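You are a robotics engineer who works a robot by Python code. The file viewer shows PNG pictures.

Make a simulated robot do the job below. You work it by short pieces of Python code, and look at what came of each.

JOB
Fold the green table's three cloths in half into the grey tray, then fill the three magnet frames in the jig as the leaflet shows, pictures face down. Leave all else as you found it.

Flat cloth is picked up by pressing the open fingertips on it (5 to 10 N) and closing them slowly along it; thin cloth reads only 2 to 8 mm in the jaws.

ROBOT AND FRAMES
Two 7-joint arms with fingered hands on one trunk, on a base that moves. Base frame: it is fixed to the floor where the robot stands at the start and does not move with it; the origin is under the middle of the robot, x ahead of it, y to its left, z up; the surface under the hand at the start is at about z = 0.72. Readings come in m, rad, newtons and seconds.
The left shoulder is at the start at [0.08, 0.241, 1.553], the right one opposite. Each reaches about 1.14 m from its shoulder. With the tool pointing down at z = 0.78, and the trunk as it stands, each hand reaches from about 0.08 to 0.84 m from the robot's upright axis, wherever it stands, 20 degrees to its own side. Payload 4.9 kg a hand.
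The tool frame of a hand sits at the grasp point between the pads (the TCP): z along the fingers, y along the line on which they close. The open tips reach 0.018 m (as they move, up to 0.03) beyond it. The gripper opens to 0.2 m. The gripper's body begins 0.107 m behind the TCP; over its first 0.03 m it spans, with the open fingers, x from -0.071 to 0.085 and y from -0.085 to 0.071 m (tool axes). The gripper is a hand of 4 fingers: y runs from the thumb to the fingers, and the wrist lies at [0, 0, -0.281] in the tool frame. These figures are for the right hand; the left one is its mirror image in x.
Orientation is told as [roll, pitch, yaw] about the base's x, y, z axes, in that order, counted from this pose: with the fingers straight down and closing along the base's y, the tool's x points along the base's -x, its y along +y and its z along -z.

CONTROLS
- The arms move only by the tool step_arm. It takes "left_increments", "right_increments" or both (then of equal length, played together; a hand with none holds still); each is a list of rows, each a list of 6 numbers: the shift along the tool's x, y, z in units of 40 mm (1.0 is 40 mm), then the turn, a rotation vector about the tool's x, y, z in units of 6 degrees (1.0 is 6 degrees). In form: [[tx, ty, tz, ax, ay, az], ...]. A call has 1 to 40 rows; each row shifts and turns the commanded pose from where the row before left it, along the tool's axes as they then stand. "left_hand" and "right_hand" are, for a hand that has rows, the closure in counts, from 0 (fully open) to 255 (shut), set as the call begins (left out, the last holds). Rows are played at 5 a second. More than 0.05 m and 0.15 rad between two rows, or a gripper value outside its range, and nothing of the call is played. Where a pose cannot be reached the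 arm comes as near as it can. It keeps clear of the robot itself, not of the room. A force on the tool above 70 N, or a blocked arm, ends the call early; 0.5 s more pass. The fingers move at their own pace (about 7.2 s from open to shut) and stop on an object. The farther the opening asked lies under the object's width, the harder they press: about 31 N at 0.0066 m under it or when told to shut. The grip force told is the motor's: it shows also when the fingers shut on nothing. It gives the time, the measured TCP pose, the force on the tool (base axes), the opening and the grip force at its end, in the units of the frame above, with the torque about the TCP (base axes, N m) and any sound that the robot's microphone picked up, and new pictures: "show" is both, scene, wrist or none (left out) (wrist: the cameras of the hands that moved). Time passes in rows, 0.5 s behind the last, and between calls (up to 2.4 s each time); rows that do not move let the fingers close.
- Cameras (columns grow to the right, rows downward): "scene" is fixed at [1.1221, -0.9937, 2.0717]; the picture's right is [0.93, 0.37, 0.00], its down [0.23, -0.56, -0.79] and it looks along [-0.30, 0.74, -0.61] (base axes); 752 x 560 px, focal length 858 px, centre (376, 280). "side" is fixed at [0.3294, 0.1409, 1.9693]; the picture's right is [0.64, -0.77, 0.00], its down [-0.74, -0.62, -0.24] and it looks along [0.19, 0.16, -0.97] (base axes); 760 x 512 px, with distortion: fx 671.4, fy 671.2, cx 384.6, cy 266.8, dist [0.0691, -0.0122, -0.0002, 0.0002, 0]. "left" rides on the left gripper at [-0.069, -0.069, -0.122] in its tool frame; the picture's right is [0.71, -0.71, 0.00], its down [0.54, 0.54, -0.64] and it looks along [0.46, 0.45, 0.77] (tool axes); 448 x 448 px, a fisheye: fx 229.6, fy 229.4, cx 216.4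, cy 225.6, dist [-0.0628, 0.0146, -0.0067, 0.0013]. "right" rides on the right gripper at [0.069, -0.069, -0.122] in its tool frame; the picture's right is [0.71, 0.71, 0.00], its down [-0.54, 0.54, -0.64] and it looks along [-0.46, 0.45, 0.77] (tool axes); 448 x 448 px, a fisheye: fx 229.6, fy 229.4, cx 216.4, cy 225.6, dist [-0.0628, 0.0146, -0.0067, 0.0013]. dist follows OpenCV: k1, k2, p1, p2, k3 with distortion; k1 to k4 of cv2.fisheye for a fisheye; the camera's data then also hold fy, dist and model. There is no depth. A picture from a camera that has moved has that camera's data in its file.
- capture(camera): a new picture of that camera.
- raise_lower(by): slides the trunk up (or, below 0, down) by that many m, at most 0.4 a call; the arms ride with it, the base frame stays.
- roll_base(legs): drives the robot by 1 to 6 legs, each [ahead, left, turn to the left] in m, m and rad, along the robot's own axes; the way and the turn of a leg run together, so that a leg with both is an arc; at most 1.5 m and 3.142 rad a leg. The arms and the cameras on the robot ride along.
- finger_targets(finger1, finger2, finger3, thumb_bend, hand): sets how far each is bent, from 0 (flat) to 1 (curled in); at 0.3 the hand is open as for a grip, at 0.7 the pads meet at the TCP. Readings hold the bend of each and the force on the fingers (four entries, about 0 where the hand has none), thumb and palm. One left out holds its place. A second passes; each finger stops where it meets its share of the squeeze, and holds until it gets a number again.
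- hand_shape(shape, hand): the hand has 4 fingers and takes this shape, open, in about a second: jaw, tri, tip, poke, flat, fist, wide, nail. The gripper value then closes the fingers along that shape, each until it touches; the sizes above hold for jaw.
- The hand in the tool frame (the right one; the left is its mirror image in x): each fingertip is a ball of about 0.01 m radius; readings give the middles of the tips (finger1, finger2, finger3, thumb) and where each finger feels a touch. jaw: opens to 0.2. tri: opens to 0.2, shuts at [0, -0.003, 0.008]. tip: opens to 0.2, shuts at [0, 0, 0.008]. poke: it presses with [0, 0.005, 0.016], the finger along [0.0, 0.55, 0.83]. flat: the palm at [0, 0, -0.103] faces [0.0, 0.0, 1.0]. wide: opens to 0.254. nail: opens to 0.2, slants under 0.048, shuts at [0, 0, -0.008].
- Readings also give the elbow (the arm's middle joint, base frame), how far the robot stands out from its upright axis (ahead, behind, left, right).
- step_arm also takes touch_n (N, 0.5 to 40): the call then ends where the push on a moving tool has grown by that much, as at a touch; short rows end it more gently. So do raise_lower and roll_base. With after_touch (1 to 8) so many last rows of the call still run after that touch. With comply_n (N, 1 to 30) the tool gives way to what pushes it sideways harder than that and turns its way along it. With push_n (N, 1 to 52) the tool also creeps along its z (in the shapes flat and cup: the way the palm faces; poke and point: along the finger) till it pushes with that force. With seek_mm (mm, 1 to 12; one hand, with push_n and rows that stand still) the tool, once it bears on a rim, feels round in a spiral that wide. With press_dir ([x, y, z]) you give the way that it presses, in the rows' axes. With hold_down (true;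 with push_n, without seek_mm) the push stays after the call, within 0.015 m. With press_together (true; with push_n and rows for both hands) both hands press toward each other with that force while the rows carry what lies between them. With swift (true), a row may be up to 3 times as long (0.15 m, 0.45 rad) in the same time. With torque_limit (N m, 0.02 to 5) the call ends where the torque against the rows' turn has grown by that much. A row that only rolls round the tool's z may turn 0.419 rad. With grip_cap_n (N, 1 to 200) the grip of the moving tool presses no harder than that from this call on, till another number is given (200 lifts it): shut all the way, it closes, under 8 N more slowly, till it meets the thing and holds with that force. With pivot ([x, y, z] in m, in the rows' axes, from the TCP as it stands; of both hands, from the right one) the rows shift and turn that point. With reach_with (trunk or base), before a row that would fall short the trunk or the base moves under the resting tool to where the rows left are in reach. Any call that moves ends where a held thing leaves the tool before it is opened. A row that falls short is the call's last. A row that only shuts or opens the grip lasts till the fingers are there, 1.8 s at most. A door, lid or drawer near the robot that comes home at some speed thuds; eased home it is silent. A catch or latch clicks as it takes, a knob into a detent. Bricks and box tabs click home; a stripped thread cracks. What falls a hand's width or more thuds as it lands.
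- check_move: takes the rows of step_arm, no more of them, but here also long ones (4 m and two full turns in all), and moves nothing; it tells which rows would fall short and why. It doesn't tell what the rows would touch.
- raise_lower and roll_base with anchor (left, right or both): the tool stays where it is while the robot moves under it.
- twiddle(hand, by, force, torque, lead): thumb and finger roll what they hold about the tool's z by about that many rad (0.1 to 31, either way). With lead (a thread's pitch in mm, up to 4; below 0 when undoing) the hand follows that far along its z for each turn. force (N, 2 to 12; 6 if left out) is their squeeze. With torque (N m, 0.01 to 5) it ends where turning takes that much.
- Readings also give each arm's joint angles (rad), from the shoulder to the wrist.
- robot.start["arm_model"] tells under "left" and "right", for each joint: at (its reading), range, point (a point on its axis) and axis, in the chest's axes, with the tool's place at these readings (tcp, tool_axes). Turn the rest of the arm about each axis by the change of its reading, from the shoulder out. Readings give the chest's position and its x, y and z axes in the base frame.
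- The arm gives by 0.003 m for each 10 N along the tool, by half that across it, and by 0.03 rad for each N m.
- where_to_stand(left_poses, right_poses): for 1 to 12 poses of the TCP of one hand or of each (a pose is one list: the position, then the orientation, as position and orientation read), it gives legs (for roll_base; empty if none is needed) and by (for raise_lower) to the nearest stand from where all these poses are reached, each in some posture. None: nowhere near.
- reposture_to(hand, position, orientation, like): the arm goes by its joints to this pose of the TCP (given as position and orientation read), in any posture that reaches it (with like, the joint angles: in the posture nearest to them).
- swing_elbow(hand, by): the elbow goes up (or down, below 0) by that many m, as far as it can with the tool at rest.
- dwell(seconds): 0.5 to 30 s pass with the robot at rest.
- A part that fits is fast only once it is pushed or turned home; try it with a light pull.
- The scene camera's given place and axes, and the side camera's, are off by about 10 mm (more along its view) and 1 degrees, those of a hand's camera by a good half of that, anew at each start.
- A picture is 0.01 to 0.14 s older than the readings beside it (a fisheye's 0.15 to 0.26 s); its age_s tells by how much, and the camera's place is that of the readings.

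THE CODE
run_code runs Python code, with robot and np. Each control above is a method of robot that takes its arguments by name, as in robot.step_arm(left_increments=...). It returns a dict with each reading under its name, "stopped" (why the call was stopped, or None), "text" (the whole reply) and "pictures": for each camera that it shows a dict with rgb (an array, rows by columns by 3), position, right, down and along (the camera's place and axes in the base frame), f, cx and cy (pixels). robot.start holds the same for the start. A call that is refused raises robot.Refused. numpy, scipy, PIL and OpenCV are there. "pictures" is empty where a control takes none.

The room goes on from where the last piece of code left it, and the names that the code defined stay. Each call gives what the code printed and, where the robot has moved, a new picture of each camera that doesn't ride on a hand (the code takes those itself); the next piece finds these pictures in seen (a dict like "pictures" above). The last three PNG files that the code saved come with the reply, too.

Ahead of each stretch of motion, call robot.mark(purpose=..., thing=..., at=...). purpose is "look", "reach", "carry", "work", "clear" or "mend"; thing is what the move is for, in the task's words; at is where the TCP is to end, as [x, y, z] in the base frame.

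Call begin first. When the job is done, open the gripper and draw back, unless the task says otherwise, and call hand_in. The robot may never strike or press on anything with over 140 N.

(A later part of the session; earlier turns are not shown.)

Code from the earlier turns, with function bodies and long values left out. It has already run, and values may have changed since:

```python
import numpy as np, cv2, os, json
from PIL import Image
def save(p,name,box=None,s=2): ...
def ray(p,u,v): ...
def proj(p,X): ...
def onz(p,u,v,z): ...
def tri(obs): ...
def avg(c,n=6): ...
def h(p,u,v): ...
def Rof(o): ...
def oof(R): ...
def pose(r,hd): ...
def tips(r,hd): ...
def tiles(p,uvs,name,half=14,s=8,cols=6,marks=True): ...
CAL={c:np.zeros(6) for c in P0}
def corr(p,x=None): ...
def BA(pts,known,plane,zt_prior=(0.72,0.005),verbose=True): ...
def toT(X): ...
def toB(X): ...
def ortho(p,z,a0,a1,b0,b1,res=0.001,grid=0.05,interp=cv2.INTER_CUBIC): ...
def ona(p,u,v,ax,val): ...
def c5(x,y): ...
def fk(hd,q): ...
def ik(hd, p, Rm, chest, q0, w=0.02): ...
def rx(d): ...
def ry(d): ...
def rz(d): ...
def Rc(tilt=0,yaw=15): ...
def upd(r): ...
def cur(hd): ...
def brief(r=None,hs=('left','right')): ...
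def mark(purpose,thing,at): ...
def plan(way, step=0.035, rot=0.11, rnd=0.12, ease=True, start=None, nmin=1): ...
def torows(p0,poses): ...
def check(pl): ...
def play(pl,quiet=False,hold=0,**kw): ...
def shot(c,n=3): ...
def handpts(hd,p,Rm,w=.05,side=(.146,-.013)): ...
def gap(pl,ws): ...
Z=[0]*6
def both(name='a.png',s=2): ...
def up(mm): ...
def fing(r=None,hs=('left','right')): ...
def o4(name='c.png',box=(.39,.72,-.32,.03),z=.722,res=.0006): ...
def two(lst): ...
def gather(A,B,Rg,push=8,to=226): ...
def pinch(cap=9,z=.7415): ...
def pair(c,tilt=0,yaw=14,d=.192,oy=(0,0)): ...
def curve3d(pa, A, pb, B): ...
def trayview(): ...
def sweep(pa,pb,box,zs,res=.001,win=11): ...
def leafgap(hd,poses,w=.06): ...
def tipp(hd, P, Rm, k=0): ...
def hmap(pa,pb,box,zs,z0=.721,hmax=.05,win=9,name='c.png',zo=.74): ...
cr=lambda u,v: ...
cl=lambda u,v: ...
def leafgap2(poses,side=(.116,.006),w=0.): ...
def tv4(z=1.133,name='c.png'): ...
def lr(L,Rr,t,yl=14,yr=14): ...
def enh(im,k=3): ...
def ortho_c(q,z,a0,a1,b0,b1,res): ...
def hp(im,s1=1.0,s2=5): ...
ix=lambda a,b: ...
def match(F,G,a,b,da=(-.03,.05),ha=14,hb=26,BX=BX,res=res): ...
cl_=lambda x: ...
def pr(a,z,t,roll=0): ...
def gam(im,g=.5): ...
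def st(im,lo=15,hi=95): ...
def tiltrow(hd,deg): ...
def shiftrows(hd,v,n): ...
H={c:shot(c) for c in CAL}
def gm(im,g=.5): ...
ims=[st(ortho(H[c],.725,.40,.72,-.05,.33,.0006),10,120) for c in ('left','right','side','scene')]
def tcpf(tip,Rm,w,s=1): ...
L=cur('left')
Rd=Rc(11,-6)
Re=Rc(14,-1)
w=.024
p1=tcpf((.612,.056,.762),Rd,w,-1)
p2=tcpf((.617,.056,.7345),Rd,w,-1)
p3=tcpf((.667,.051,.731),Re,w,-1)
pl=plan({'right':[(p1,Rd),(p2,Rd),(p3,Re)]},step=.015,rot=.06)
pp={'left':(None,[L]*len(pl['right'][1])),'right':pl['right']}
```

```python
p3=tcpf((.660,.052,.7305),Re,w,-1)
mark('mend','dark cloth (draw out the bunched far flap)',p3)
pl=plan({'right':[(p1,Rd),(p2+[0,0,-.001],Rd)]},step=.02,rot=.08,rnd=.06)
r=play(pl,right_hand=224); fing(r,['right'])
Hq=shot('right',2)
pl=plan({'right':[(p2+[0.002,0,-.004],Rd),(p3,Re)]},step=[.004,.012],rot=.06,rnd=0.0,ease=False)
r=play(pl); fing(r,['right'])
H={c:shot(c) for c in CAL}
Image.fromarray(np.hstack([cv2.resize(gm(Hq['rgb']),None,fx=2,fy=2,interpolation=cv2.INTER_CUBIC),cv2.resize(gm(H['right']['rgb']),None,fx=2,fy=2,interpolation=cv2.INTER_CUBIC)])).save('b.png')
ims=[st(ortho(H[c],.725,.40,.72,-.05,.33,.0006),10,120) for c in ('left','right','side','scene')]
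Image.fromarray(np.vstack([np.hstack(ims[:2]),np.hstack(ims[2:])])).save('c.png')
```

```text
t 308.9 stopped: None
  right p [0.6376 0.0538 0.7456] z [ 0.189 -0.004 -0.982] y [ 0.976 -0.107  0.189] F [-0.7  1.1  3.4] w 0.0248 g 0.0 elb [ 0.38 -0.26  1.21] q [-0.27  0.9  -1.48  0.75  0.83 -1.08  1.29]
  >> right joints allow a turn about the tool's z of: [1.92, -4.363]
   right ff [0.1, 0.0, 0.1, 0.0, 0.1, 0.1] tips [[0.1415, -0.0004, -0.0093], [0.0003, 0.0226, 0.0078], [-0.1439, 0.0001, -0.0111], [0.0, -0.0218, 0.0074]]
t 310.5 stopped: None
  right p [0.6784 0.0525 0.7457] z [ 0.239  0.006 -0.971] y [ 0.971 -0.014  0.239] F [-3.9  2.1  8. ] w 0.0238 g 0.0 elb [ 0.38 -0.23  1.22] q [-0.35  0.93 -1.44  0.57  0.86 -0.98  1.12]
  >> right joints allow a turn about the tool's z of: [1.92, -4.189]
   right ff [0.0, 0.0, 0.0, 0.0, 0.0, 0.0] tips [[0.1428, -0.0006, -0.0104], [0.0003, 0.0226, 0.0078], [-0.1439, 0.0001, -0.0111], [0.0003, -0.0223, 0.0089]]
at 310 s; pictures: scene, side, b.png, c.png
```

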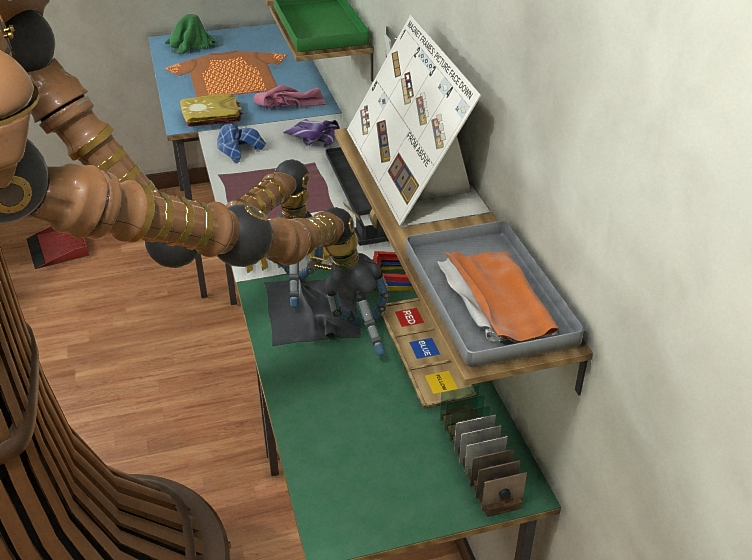

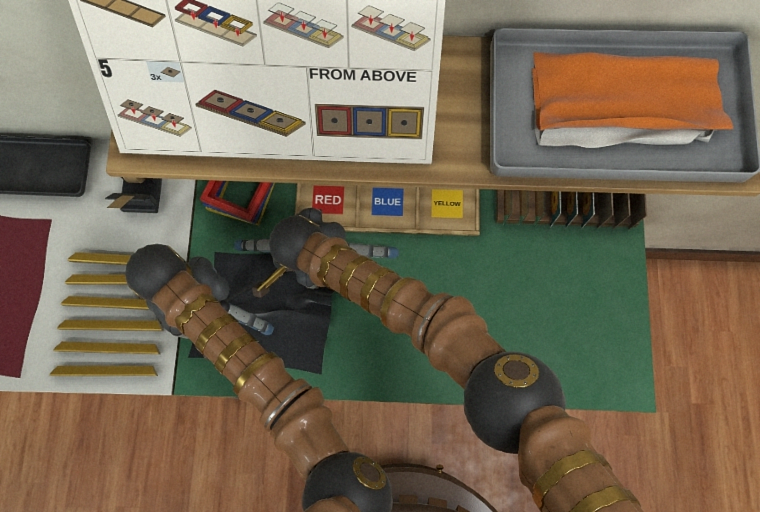

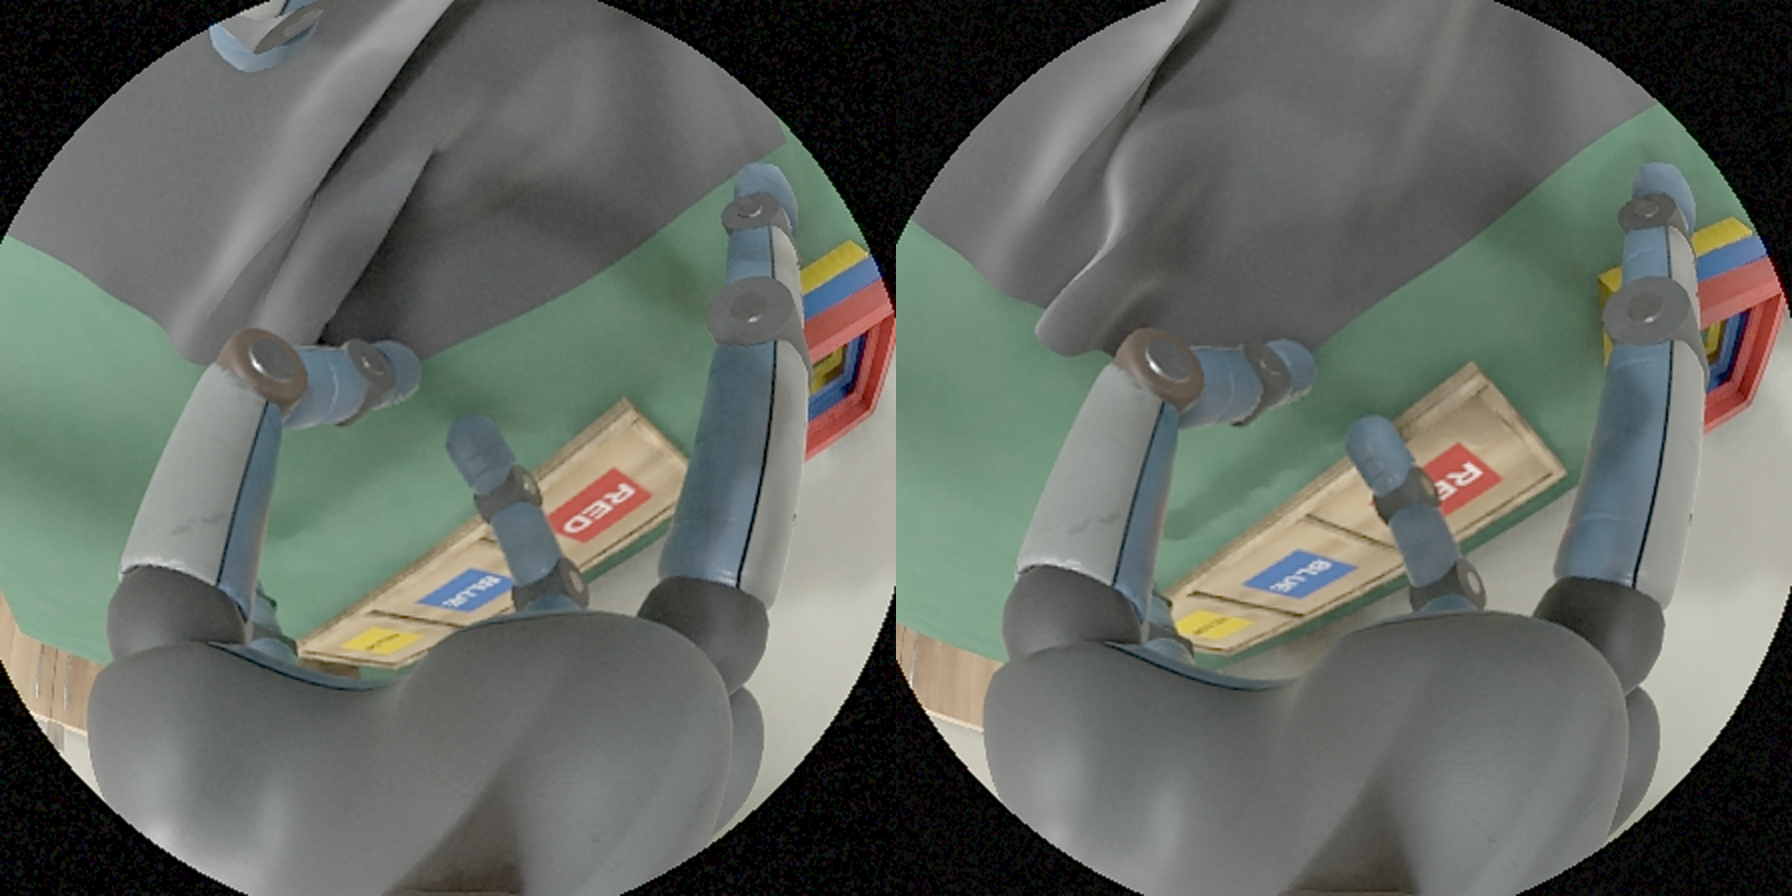

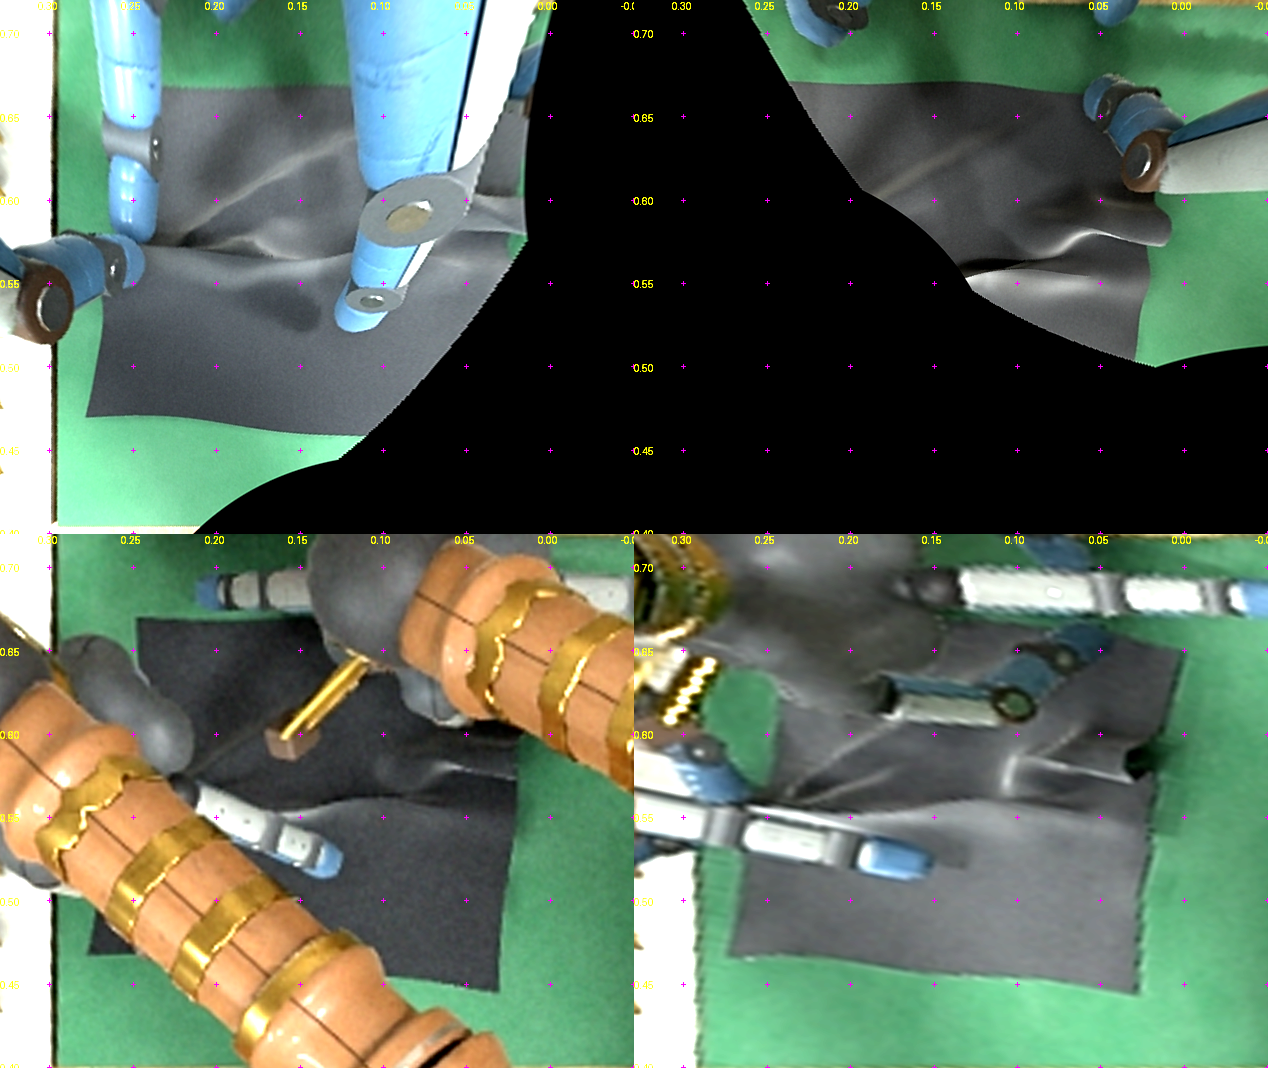

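```python
Rf=Rc(20,1)
p4=tcpf((.672,.050,.7315),Rf,w,-1)
mark('mend','dark cloth (draw out the bunched far flap)',p4)
r=play(plan({'right':[(p4,Rf)]},step=.006,rot=.05,ease=False))
Rg=Rc(0,-14); pg=np.array([.553,.056,.762])
mark('reach','dark cloth',pg)
pl=plan({'right':[(p4+[-.004,0,.026],Rc(17,-1)),((.60,.05,.775),Rc(6,-10)),(pg,Rg)]},step=.025,rot=.08,rnd=.06)
pp={'left':(None,[L]*len(pl['right'][1])),'right':pl['right']}
print(gap(pp,[.02]))
r=play(pl); fing(r,['right'])
def look4(box=(.40,.72,-.05,.33),z=.725):
    H={c:shot(c) for c in CAL}
    Image.fromarray(np.hstack([cv2.resize(gm(H[c]['rgb']),None,fx=2,fy=2,interpolation=cv2.INTER_CUBIC) for c in('left','right')])).save('b.png')
    ims=[st(ortho(H[c],z,*box,.0006),10,120) for c in ('left','right','side','scene')]
    Image.fromarray(np.vstack([np.hstack(ims[:2]),np.hstack(ims[2:])])).save('c.png'); return H
H=look4()
```

```text
t 311.6 stopped: None
  right p [0.6885 0.0512 0.7464] z [ 0.339 -0.001 -0.941] y [0.941 0.019 0.339] F [-7.   0.6  7.1] w 0.0248 g 0.1 elb [ 0.38 -0.24  1.22] q [-0.31  0.92 -1.51  0.65  0.73 -0.96  1.22]
  >> right joints allow a turn about the tool's z of: [1.92, -4.363]
[0.036 0.032 0.027 0.024 0.021 0.012 0.012 0.013]
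t 313.7 stopped: None
  right p [0.5547 0.0549 0.7596] z [ 0.01  0.   -1.  ] y [ 0.969 -0.246  0.01 ] F [-0.2 -0.9  2.5] w 0.0239 g 0.1 elb [ 0.38 -0.29  1.2 ] q [-0.17  0.86 -1.48  0.97  0.9  -1.25  1.46]
  >> right joints allow a turn about the tool's z of: [1.745, -4.538]
   right ff [0.0, 0.0, 0.2, 0.0, 0.1, 0.0] tips [[0.1424, 0.0003, -0.0112], [0.0003, 0.0226, 0.0078], [-0.1439, 0.0001, -0.0111], [-0.0003, -0.0222, 0.0088]]
at 314 s; pictures: scene, side, b.png, c.png
```

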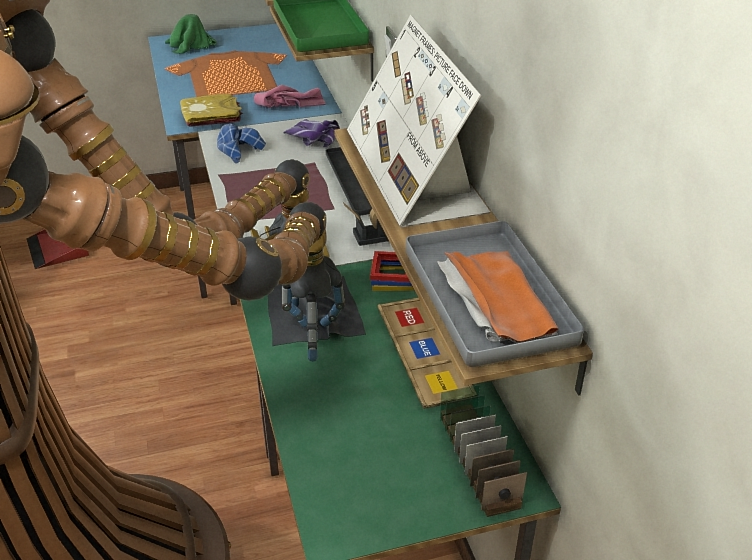

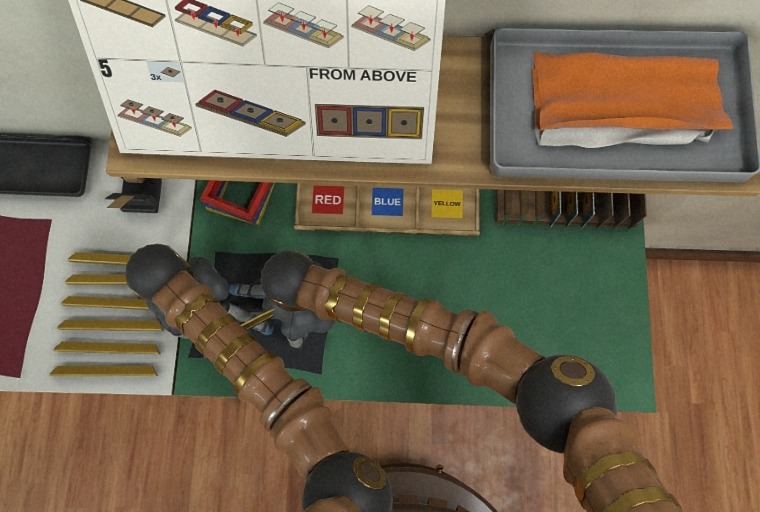

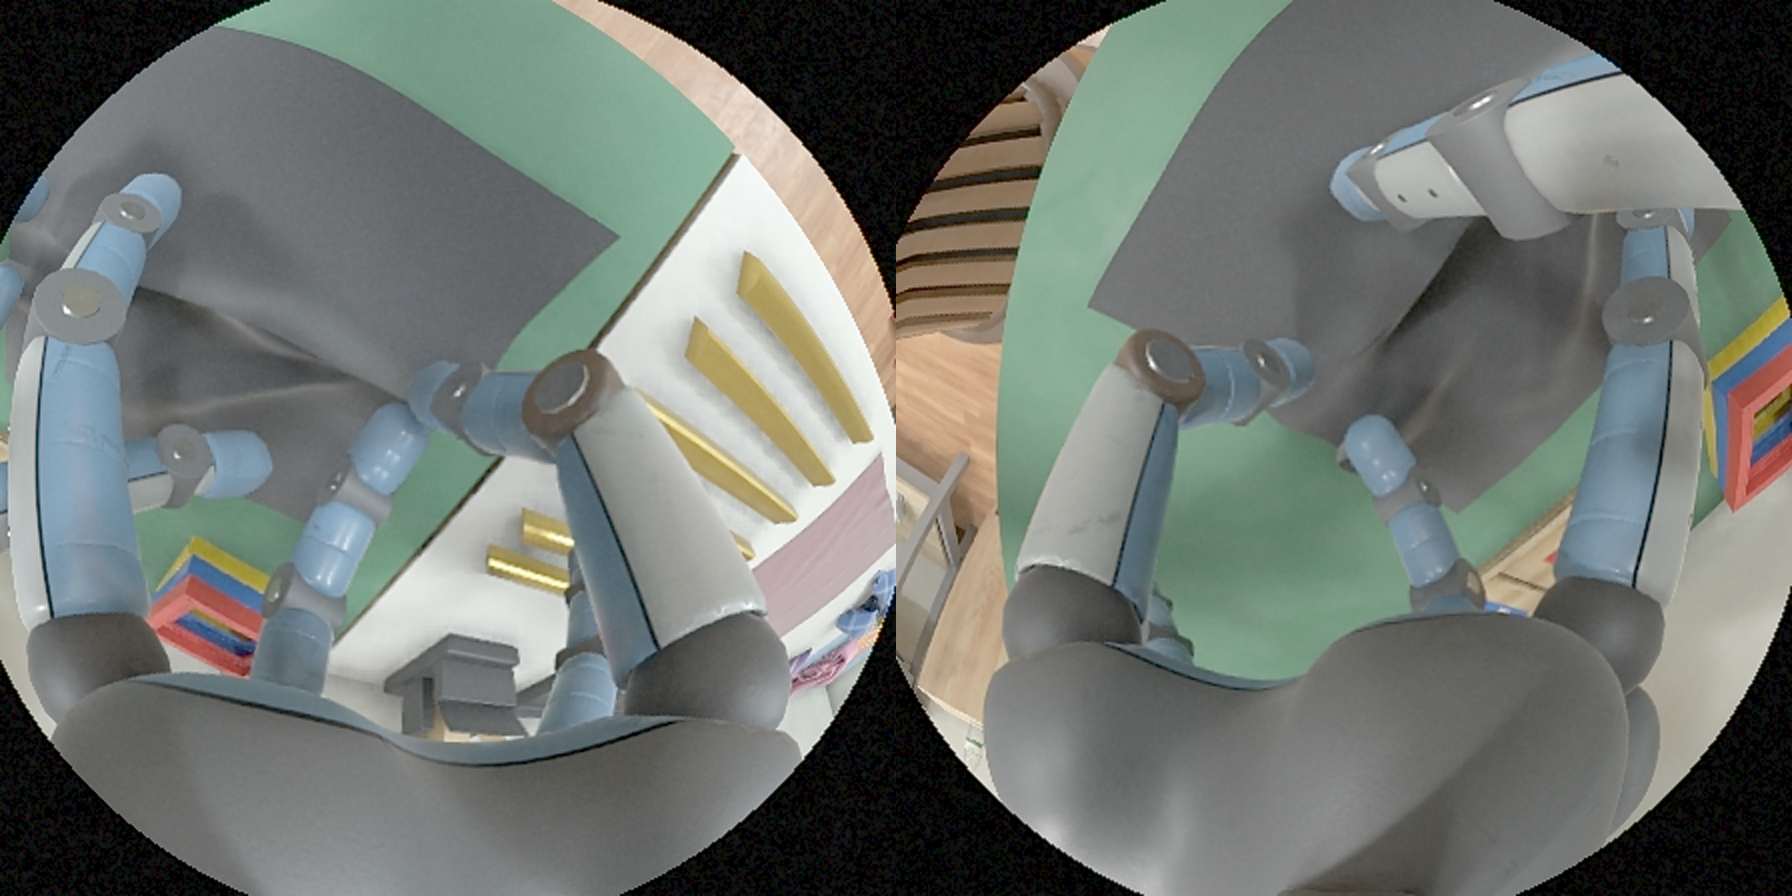

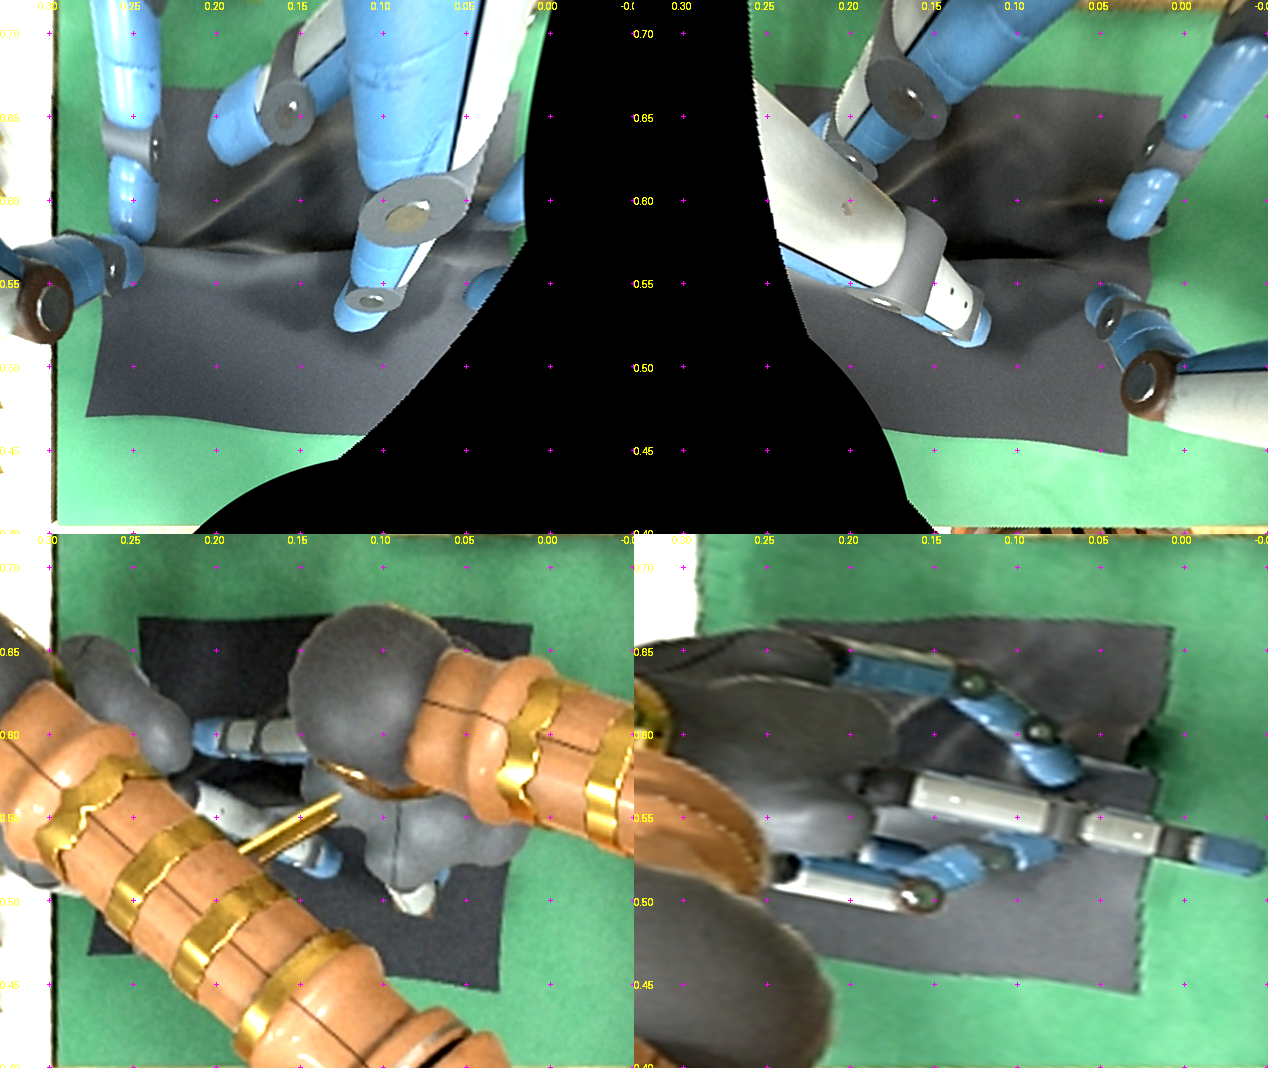

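```python
Rg=Rc(-1,-14); pg=np.array([.557,.053,.741])
mark('reach','dark cloth',pg)
r=play(plan({'right':[(pg,Rg)]},step=.005,rot=.08,ease=False),right_hand=206)
r=upd(robot.step_arm(right_increments=[Z]*4,push_n=8)); brief(r,['right'])
r=upd(robot.step_arm(right_increments=[Z]*7,push_n=8,right_hand=232,grip_cap_n=7)); brief(r,['right']); fing(r,['right'])
H=look4()
```

```text
t 314.9 stopped: None
  right p [0.5572 0.053  0.7408] z [-0.018 -0.008 -1.   ] y [ 0.969 -0.246 -0.016] F [-0.3 -0.1  3. ] w 0.0378 g 0.2 elb [ 0.37 -0.28  1.2 ] q [-0.22  0.86 -1.44  0.85  0.94 -1.22  1.39]
  >> right joints allow a turn about the tool's z of: [1.745, -4.363]
t 316.2 stopped: None
  right p [0.5579 0.0531 0.7398] z [-0.014 -0.007 -1.   ] y [ 0.969 -0.246 -0.012] F [ 1.  -1.4  6.7] w 0.0398 g 0.0 elb [ 0.37 -0.27  1.2 ] q [-0.23  0.86 -1.44  0.85  0.94 -1.21  1.39]
  >> right joints allow a turn about the tool's z of: [1.745, -4.363]
t 319.3 stopped: None
  right p [0.5567 0.0531 0.7362] z [-0.024  0.001 -1.   ] y [ 0.969 -0.244 -0.023] F [-2.6 -2.3  6.4] w 0.02 g 7.1 elb [ 0.37 -0.27  1.19] q [-0.23  0.85 -1.43  0.84  0.94 -1.2   1.37]
  >> right joints allow a turn about the tool's z of: [1.745, -4.363]
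   right ff [0.0, 0.0, 0.1, 0.1, 0.0, 0.1] tips [[0.121, 0.0001, 0.0044], [0.0001, 0.0106, 0.0029], [-0.1159, 0.0001, 0.0064], [-0.0002, -0.0127, 0.0045]]
at 320 s; pictures: scene, side, b.png, c.png
```

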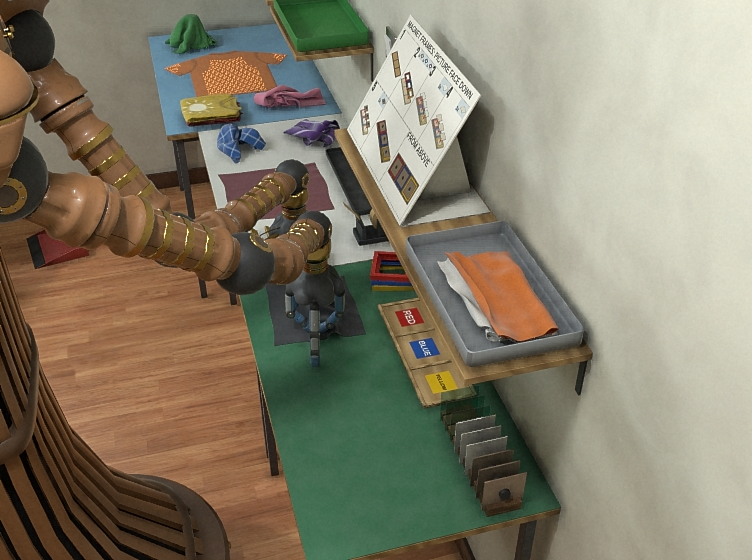

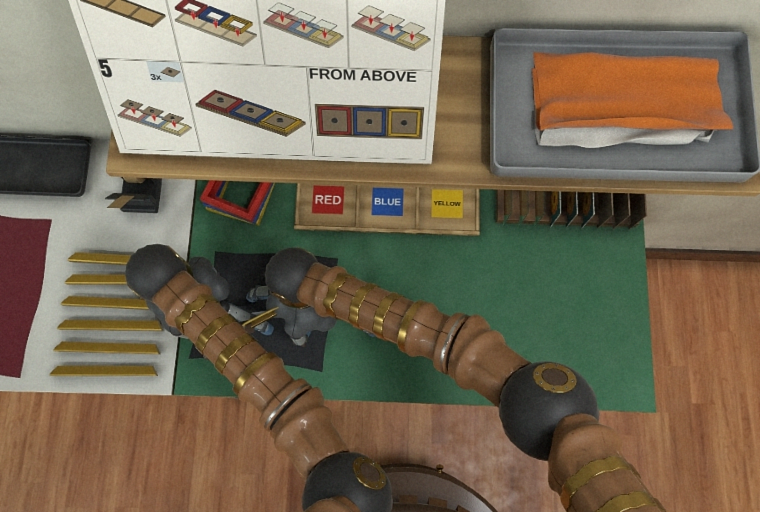

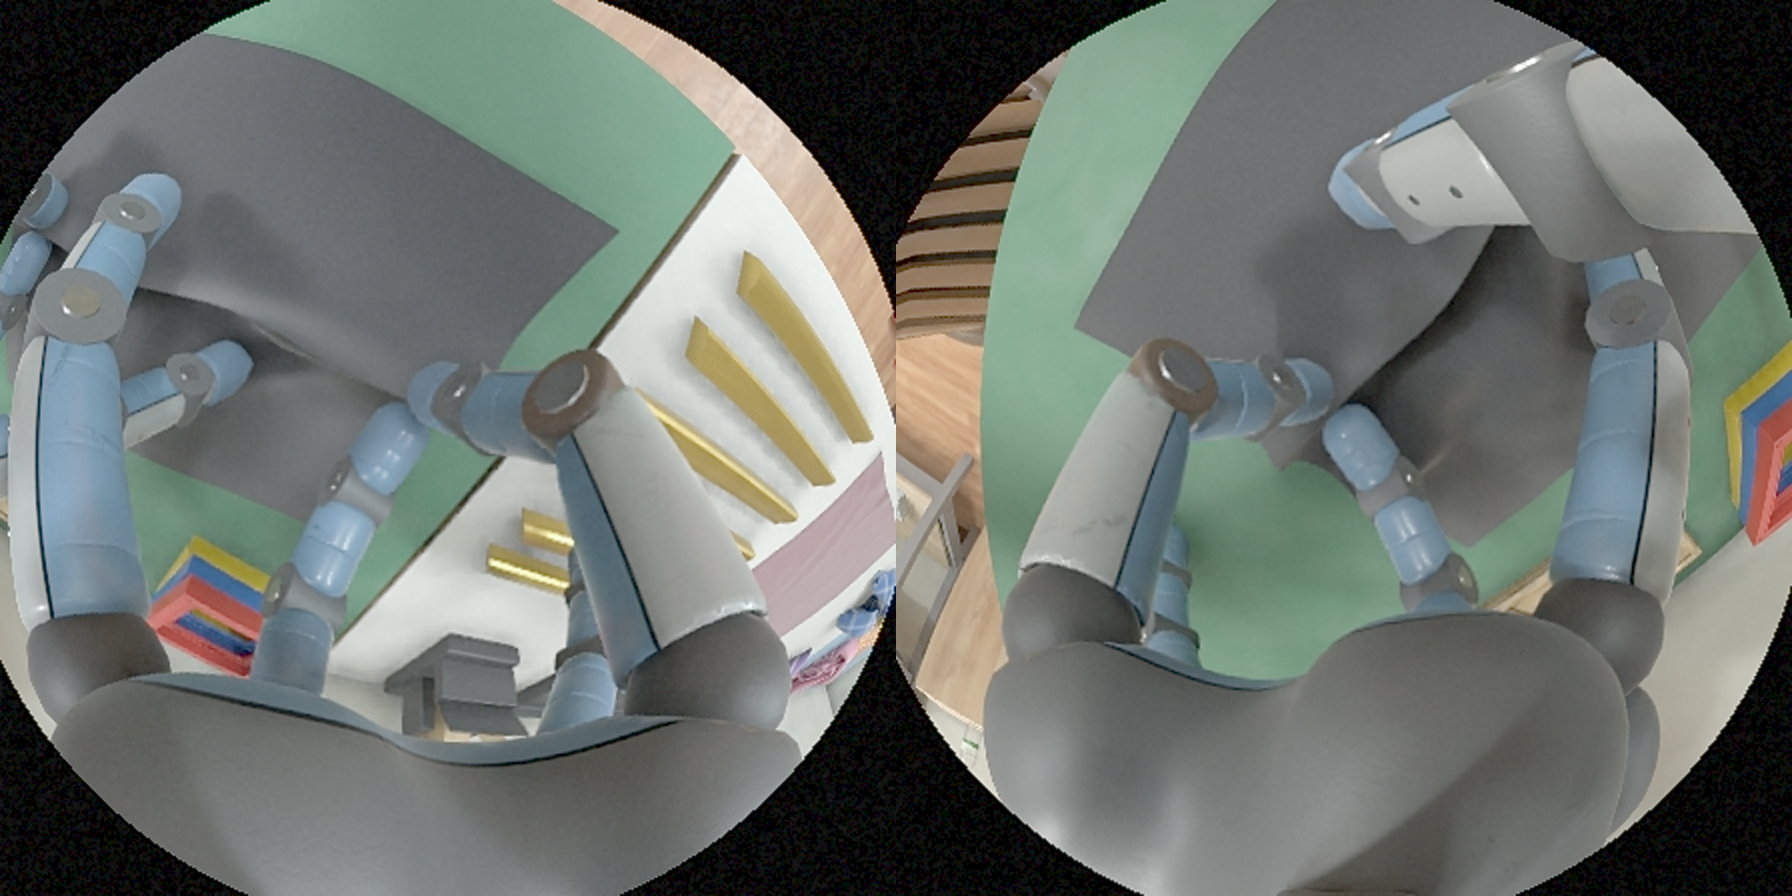

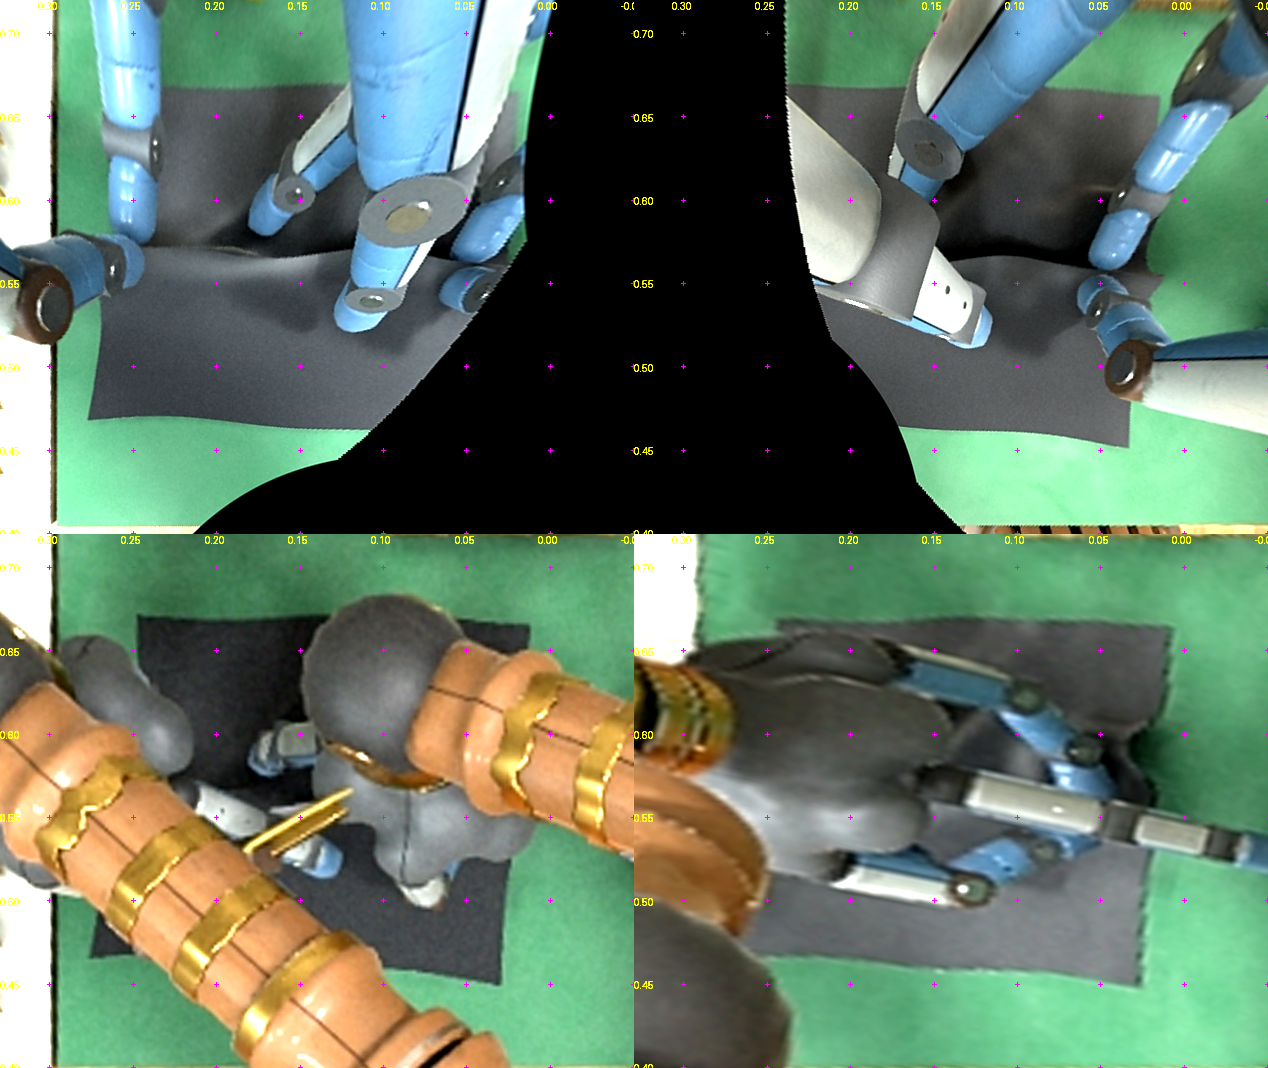

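```python
r=upd(robot.step_arm(right_increments=[Z]*4,right_hand=255,grip_cap_n=9)); brief(r,['right']); fing(r,['right'])
mark('work','dark cloth (fold)',(.556,.053,.762))
r=play(plan({'right':[((.557,.053,.762),Rc(0,-15))]},step=.005,rot=.08,ease=False)); fing(r)
H=look4()
```

```text
t 320.6 stopped: None
  right p [0.5567 0.0536 0.7368] z [-0.021  0.003 -1.   ] y [ 0.97  -0.244 -0.021] F [-3.6 -0.7  7.2] w 0.0155 g 8.8 elb [ 0.37 -0.27  1.19] q [-0.23  0.85 -1.43  0.84  0.94 -1.2   1.38]
  >> right joints allow a turn about the tool's z of: [1.745, -4.363]
   right ff [0.1, 0.0, 0.0, 0.1, 0.1, 0.0] tips [[0.117, 0.0002, 0.0067], [-0.0001, 0.0091, 0.0037], [-0.1159, 0.0001, 0.0064], [0.0, -0.0125, 0.0056]]
t 322.1 stopped: None
  right p [0.5568 0.0528 0.7597] z [-0.005 -0.006 -1.   ] y [ 0.967 -0.254 -0.003] F [-1.5 -0.6  0.8] w 0.0148 g 9.1 elb [ 0.38 -0.29  1.2 ] q [-0.18  0.85 -1.44  0.94  0.9  -1.26  1.44]
  >> right joints allow a turn about the tool's z of: [1.745, -4.538]
   left ff [0.1, 0.0, 0.0, 0.1, 0.0, 0.0] tips [[-0.1158, 0.0001, 0.0058], [0.0001, 0.0089, 0.0052], [0.1156, -0.0009, 0.0061], [-0.0004, -0.0091, 0.0062]]
   right ff [0.1, 0.1, 0.0, 0.0, 0.0, 0.1] tips [[0.116, 0.0003, 0.0066], [-0.0001, 0.0091, 0.0037], [-0.1159, 0.0001, 0.0064], [-0.0004, -0.0108, 0.0051]]
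at 322 s; pictures: scene, side, b.png, c.png
```

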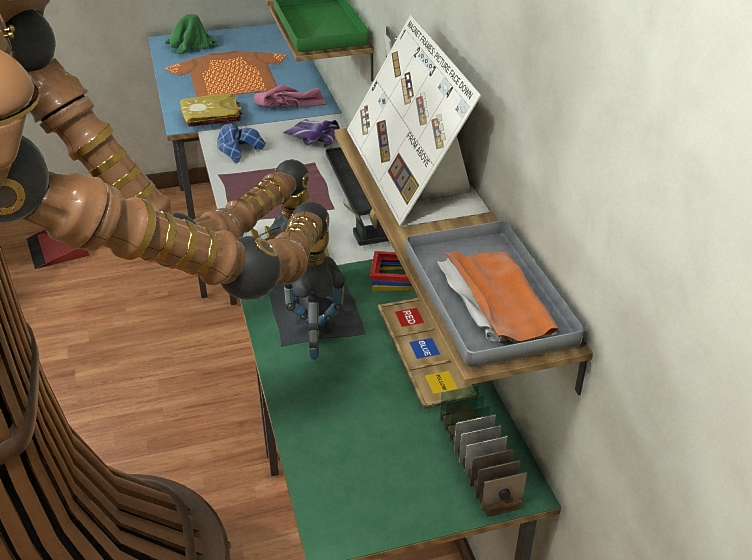

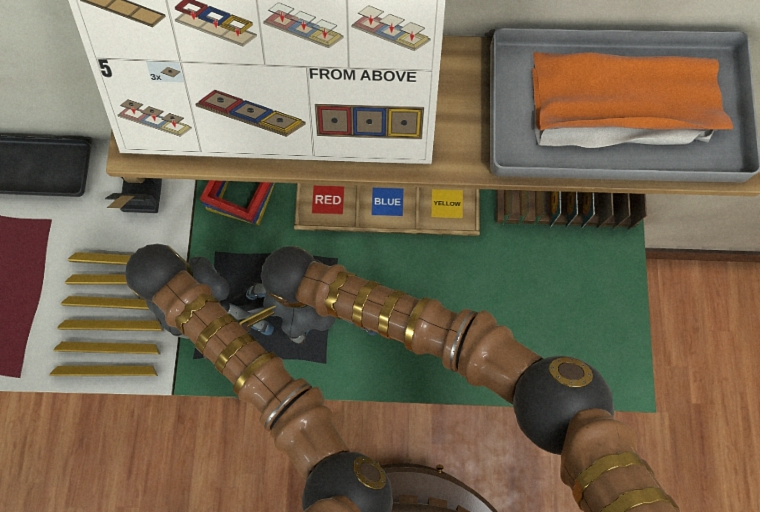

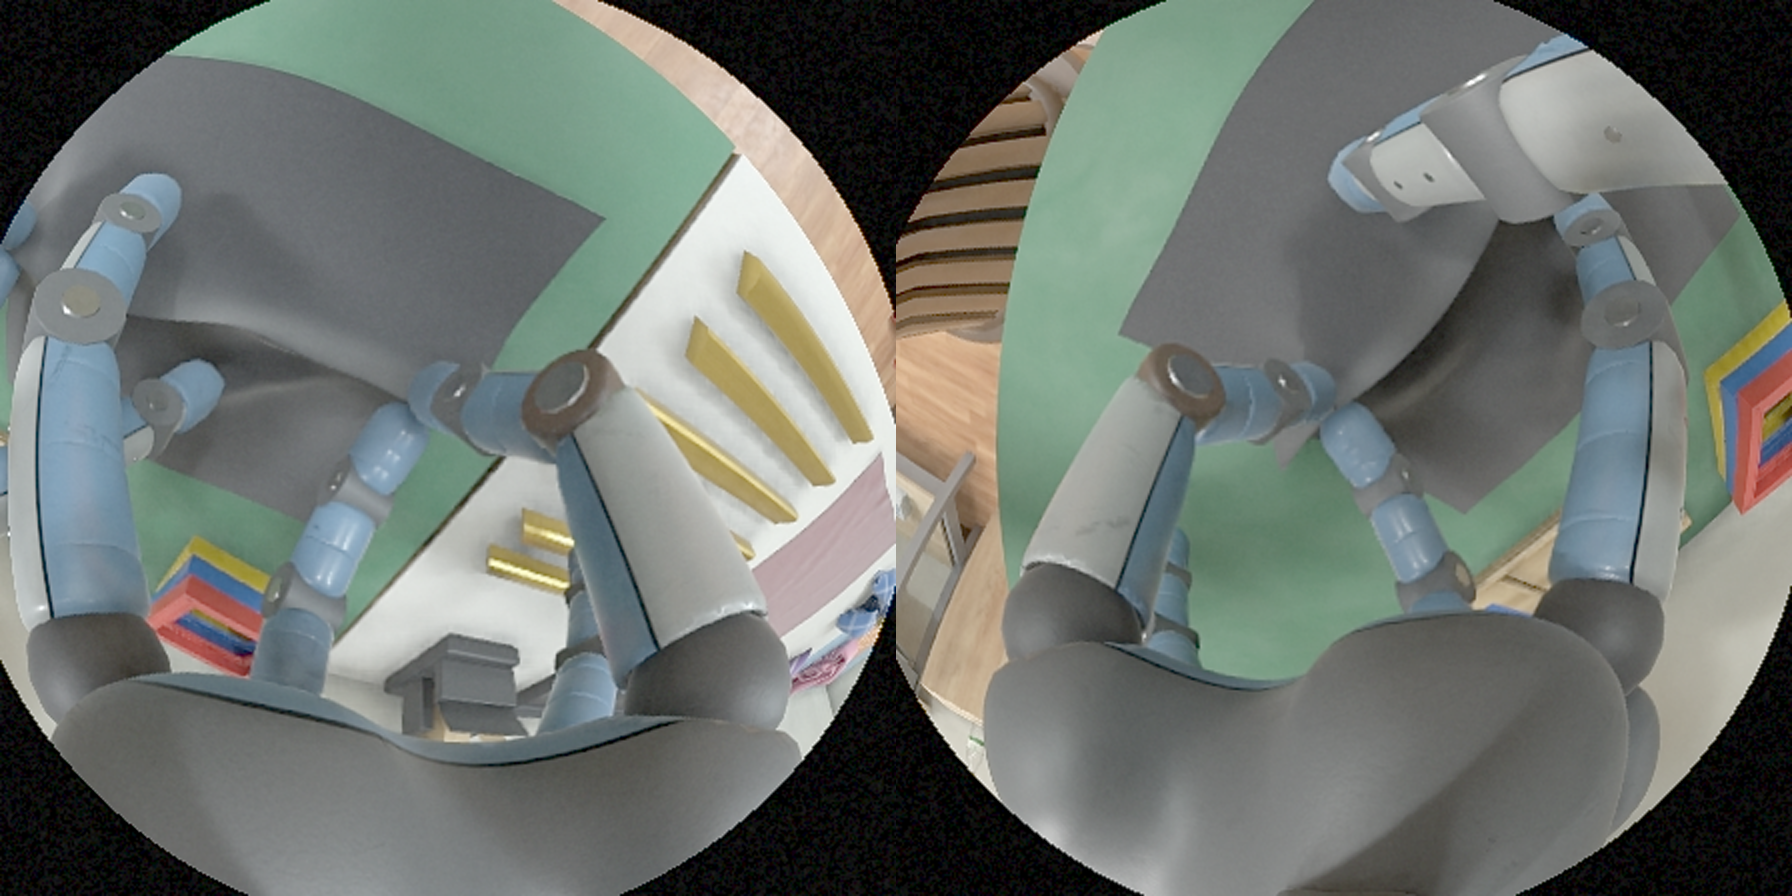

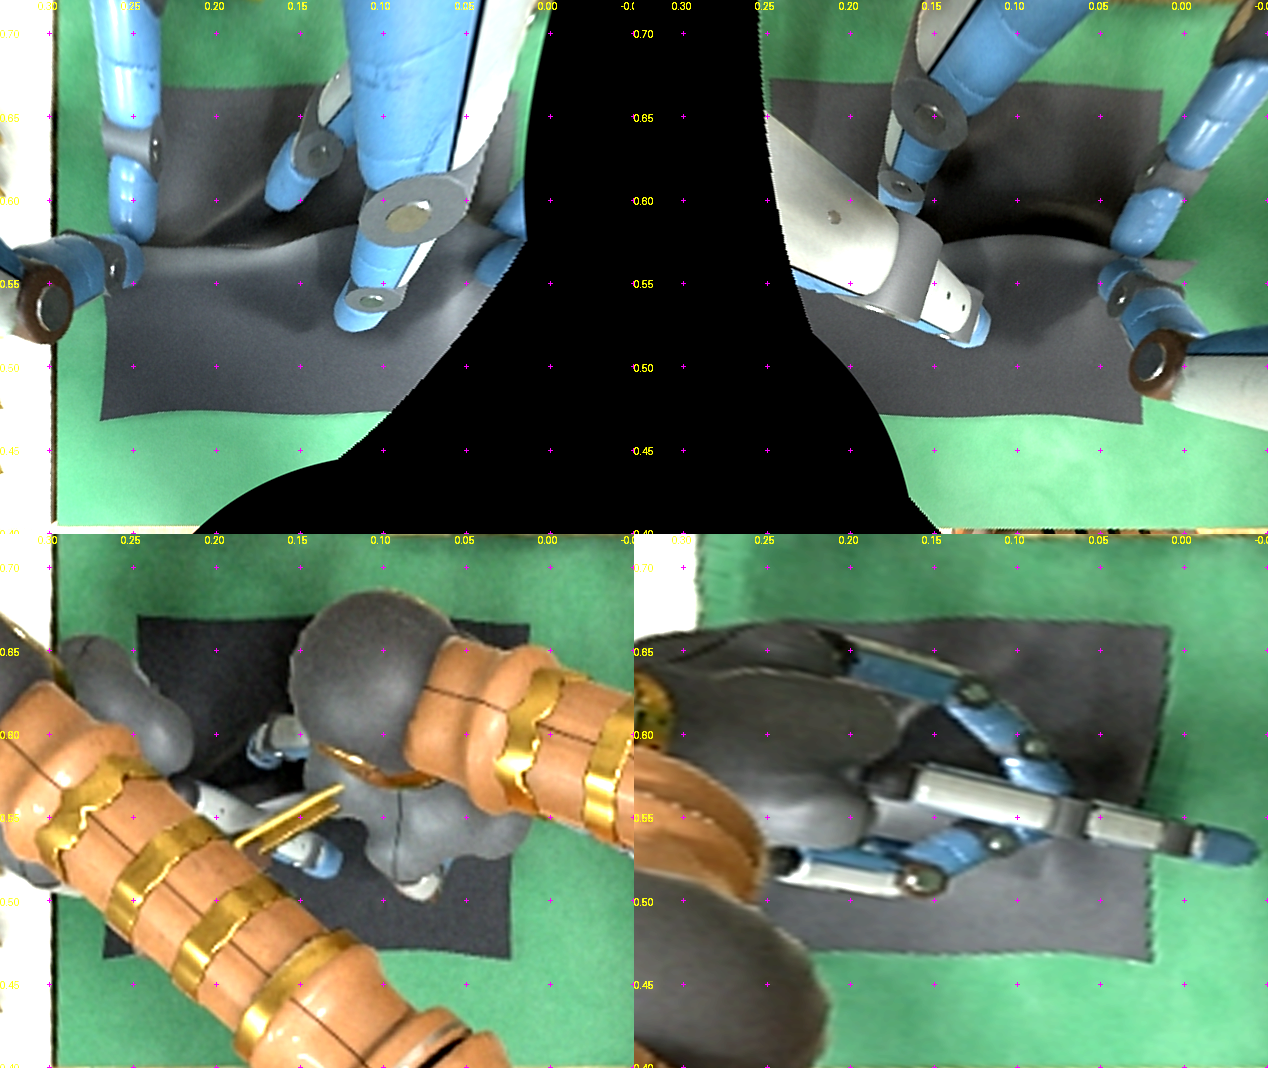

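```python
bc=-.403
pl=plan(two([pair((.558,.148,.80),0,-15,.193),pair((.56,.135,.895),4,-15,.195),pair((.555,-.12,1.0),14,-15,.195),pair((.555,bc,1.10),24,-15,.195)]),step=[.009,.015,.03,.03],rot=.08,rnd=.1)
print(len(pl['left'][0])); check(pl); print(gap(pl,[.0]))
```

```text
32
CHECK 32 every row is in reach
left fingertips at the last pose, as now bent (base frame): [[0.675, -0.006, 1.082], [0.636, 0.102, 1.099], [0.582, 0.205, 1.107], [0.62, 0.096, 1.091]]
right fingertips at the last pose, as now bent (base frame): [[0.698, 0.048, 1.106], [0.752, -0.055, 1.099], [0.791, -0.163, 1.081], [0.735, -0.062, 1.09]]
[0.02  0.02  0.021 0.021 0.021 0.022 0.022 0.022 0.022 0.023 0.023 0.023 0.023 0.023 0.023 0.023 0.023 0.023 0.023 0.023 0.023 0.023 0.023 0.023 0.023 0.023
 0.023 0.023 0.023 0.023 0.023 0.023]
at 322 s; pictures: scene, side
```

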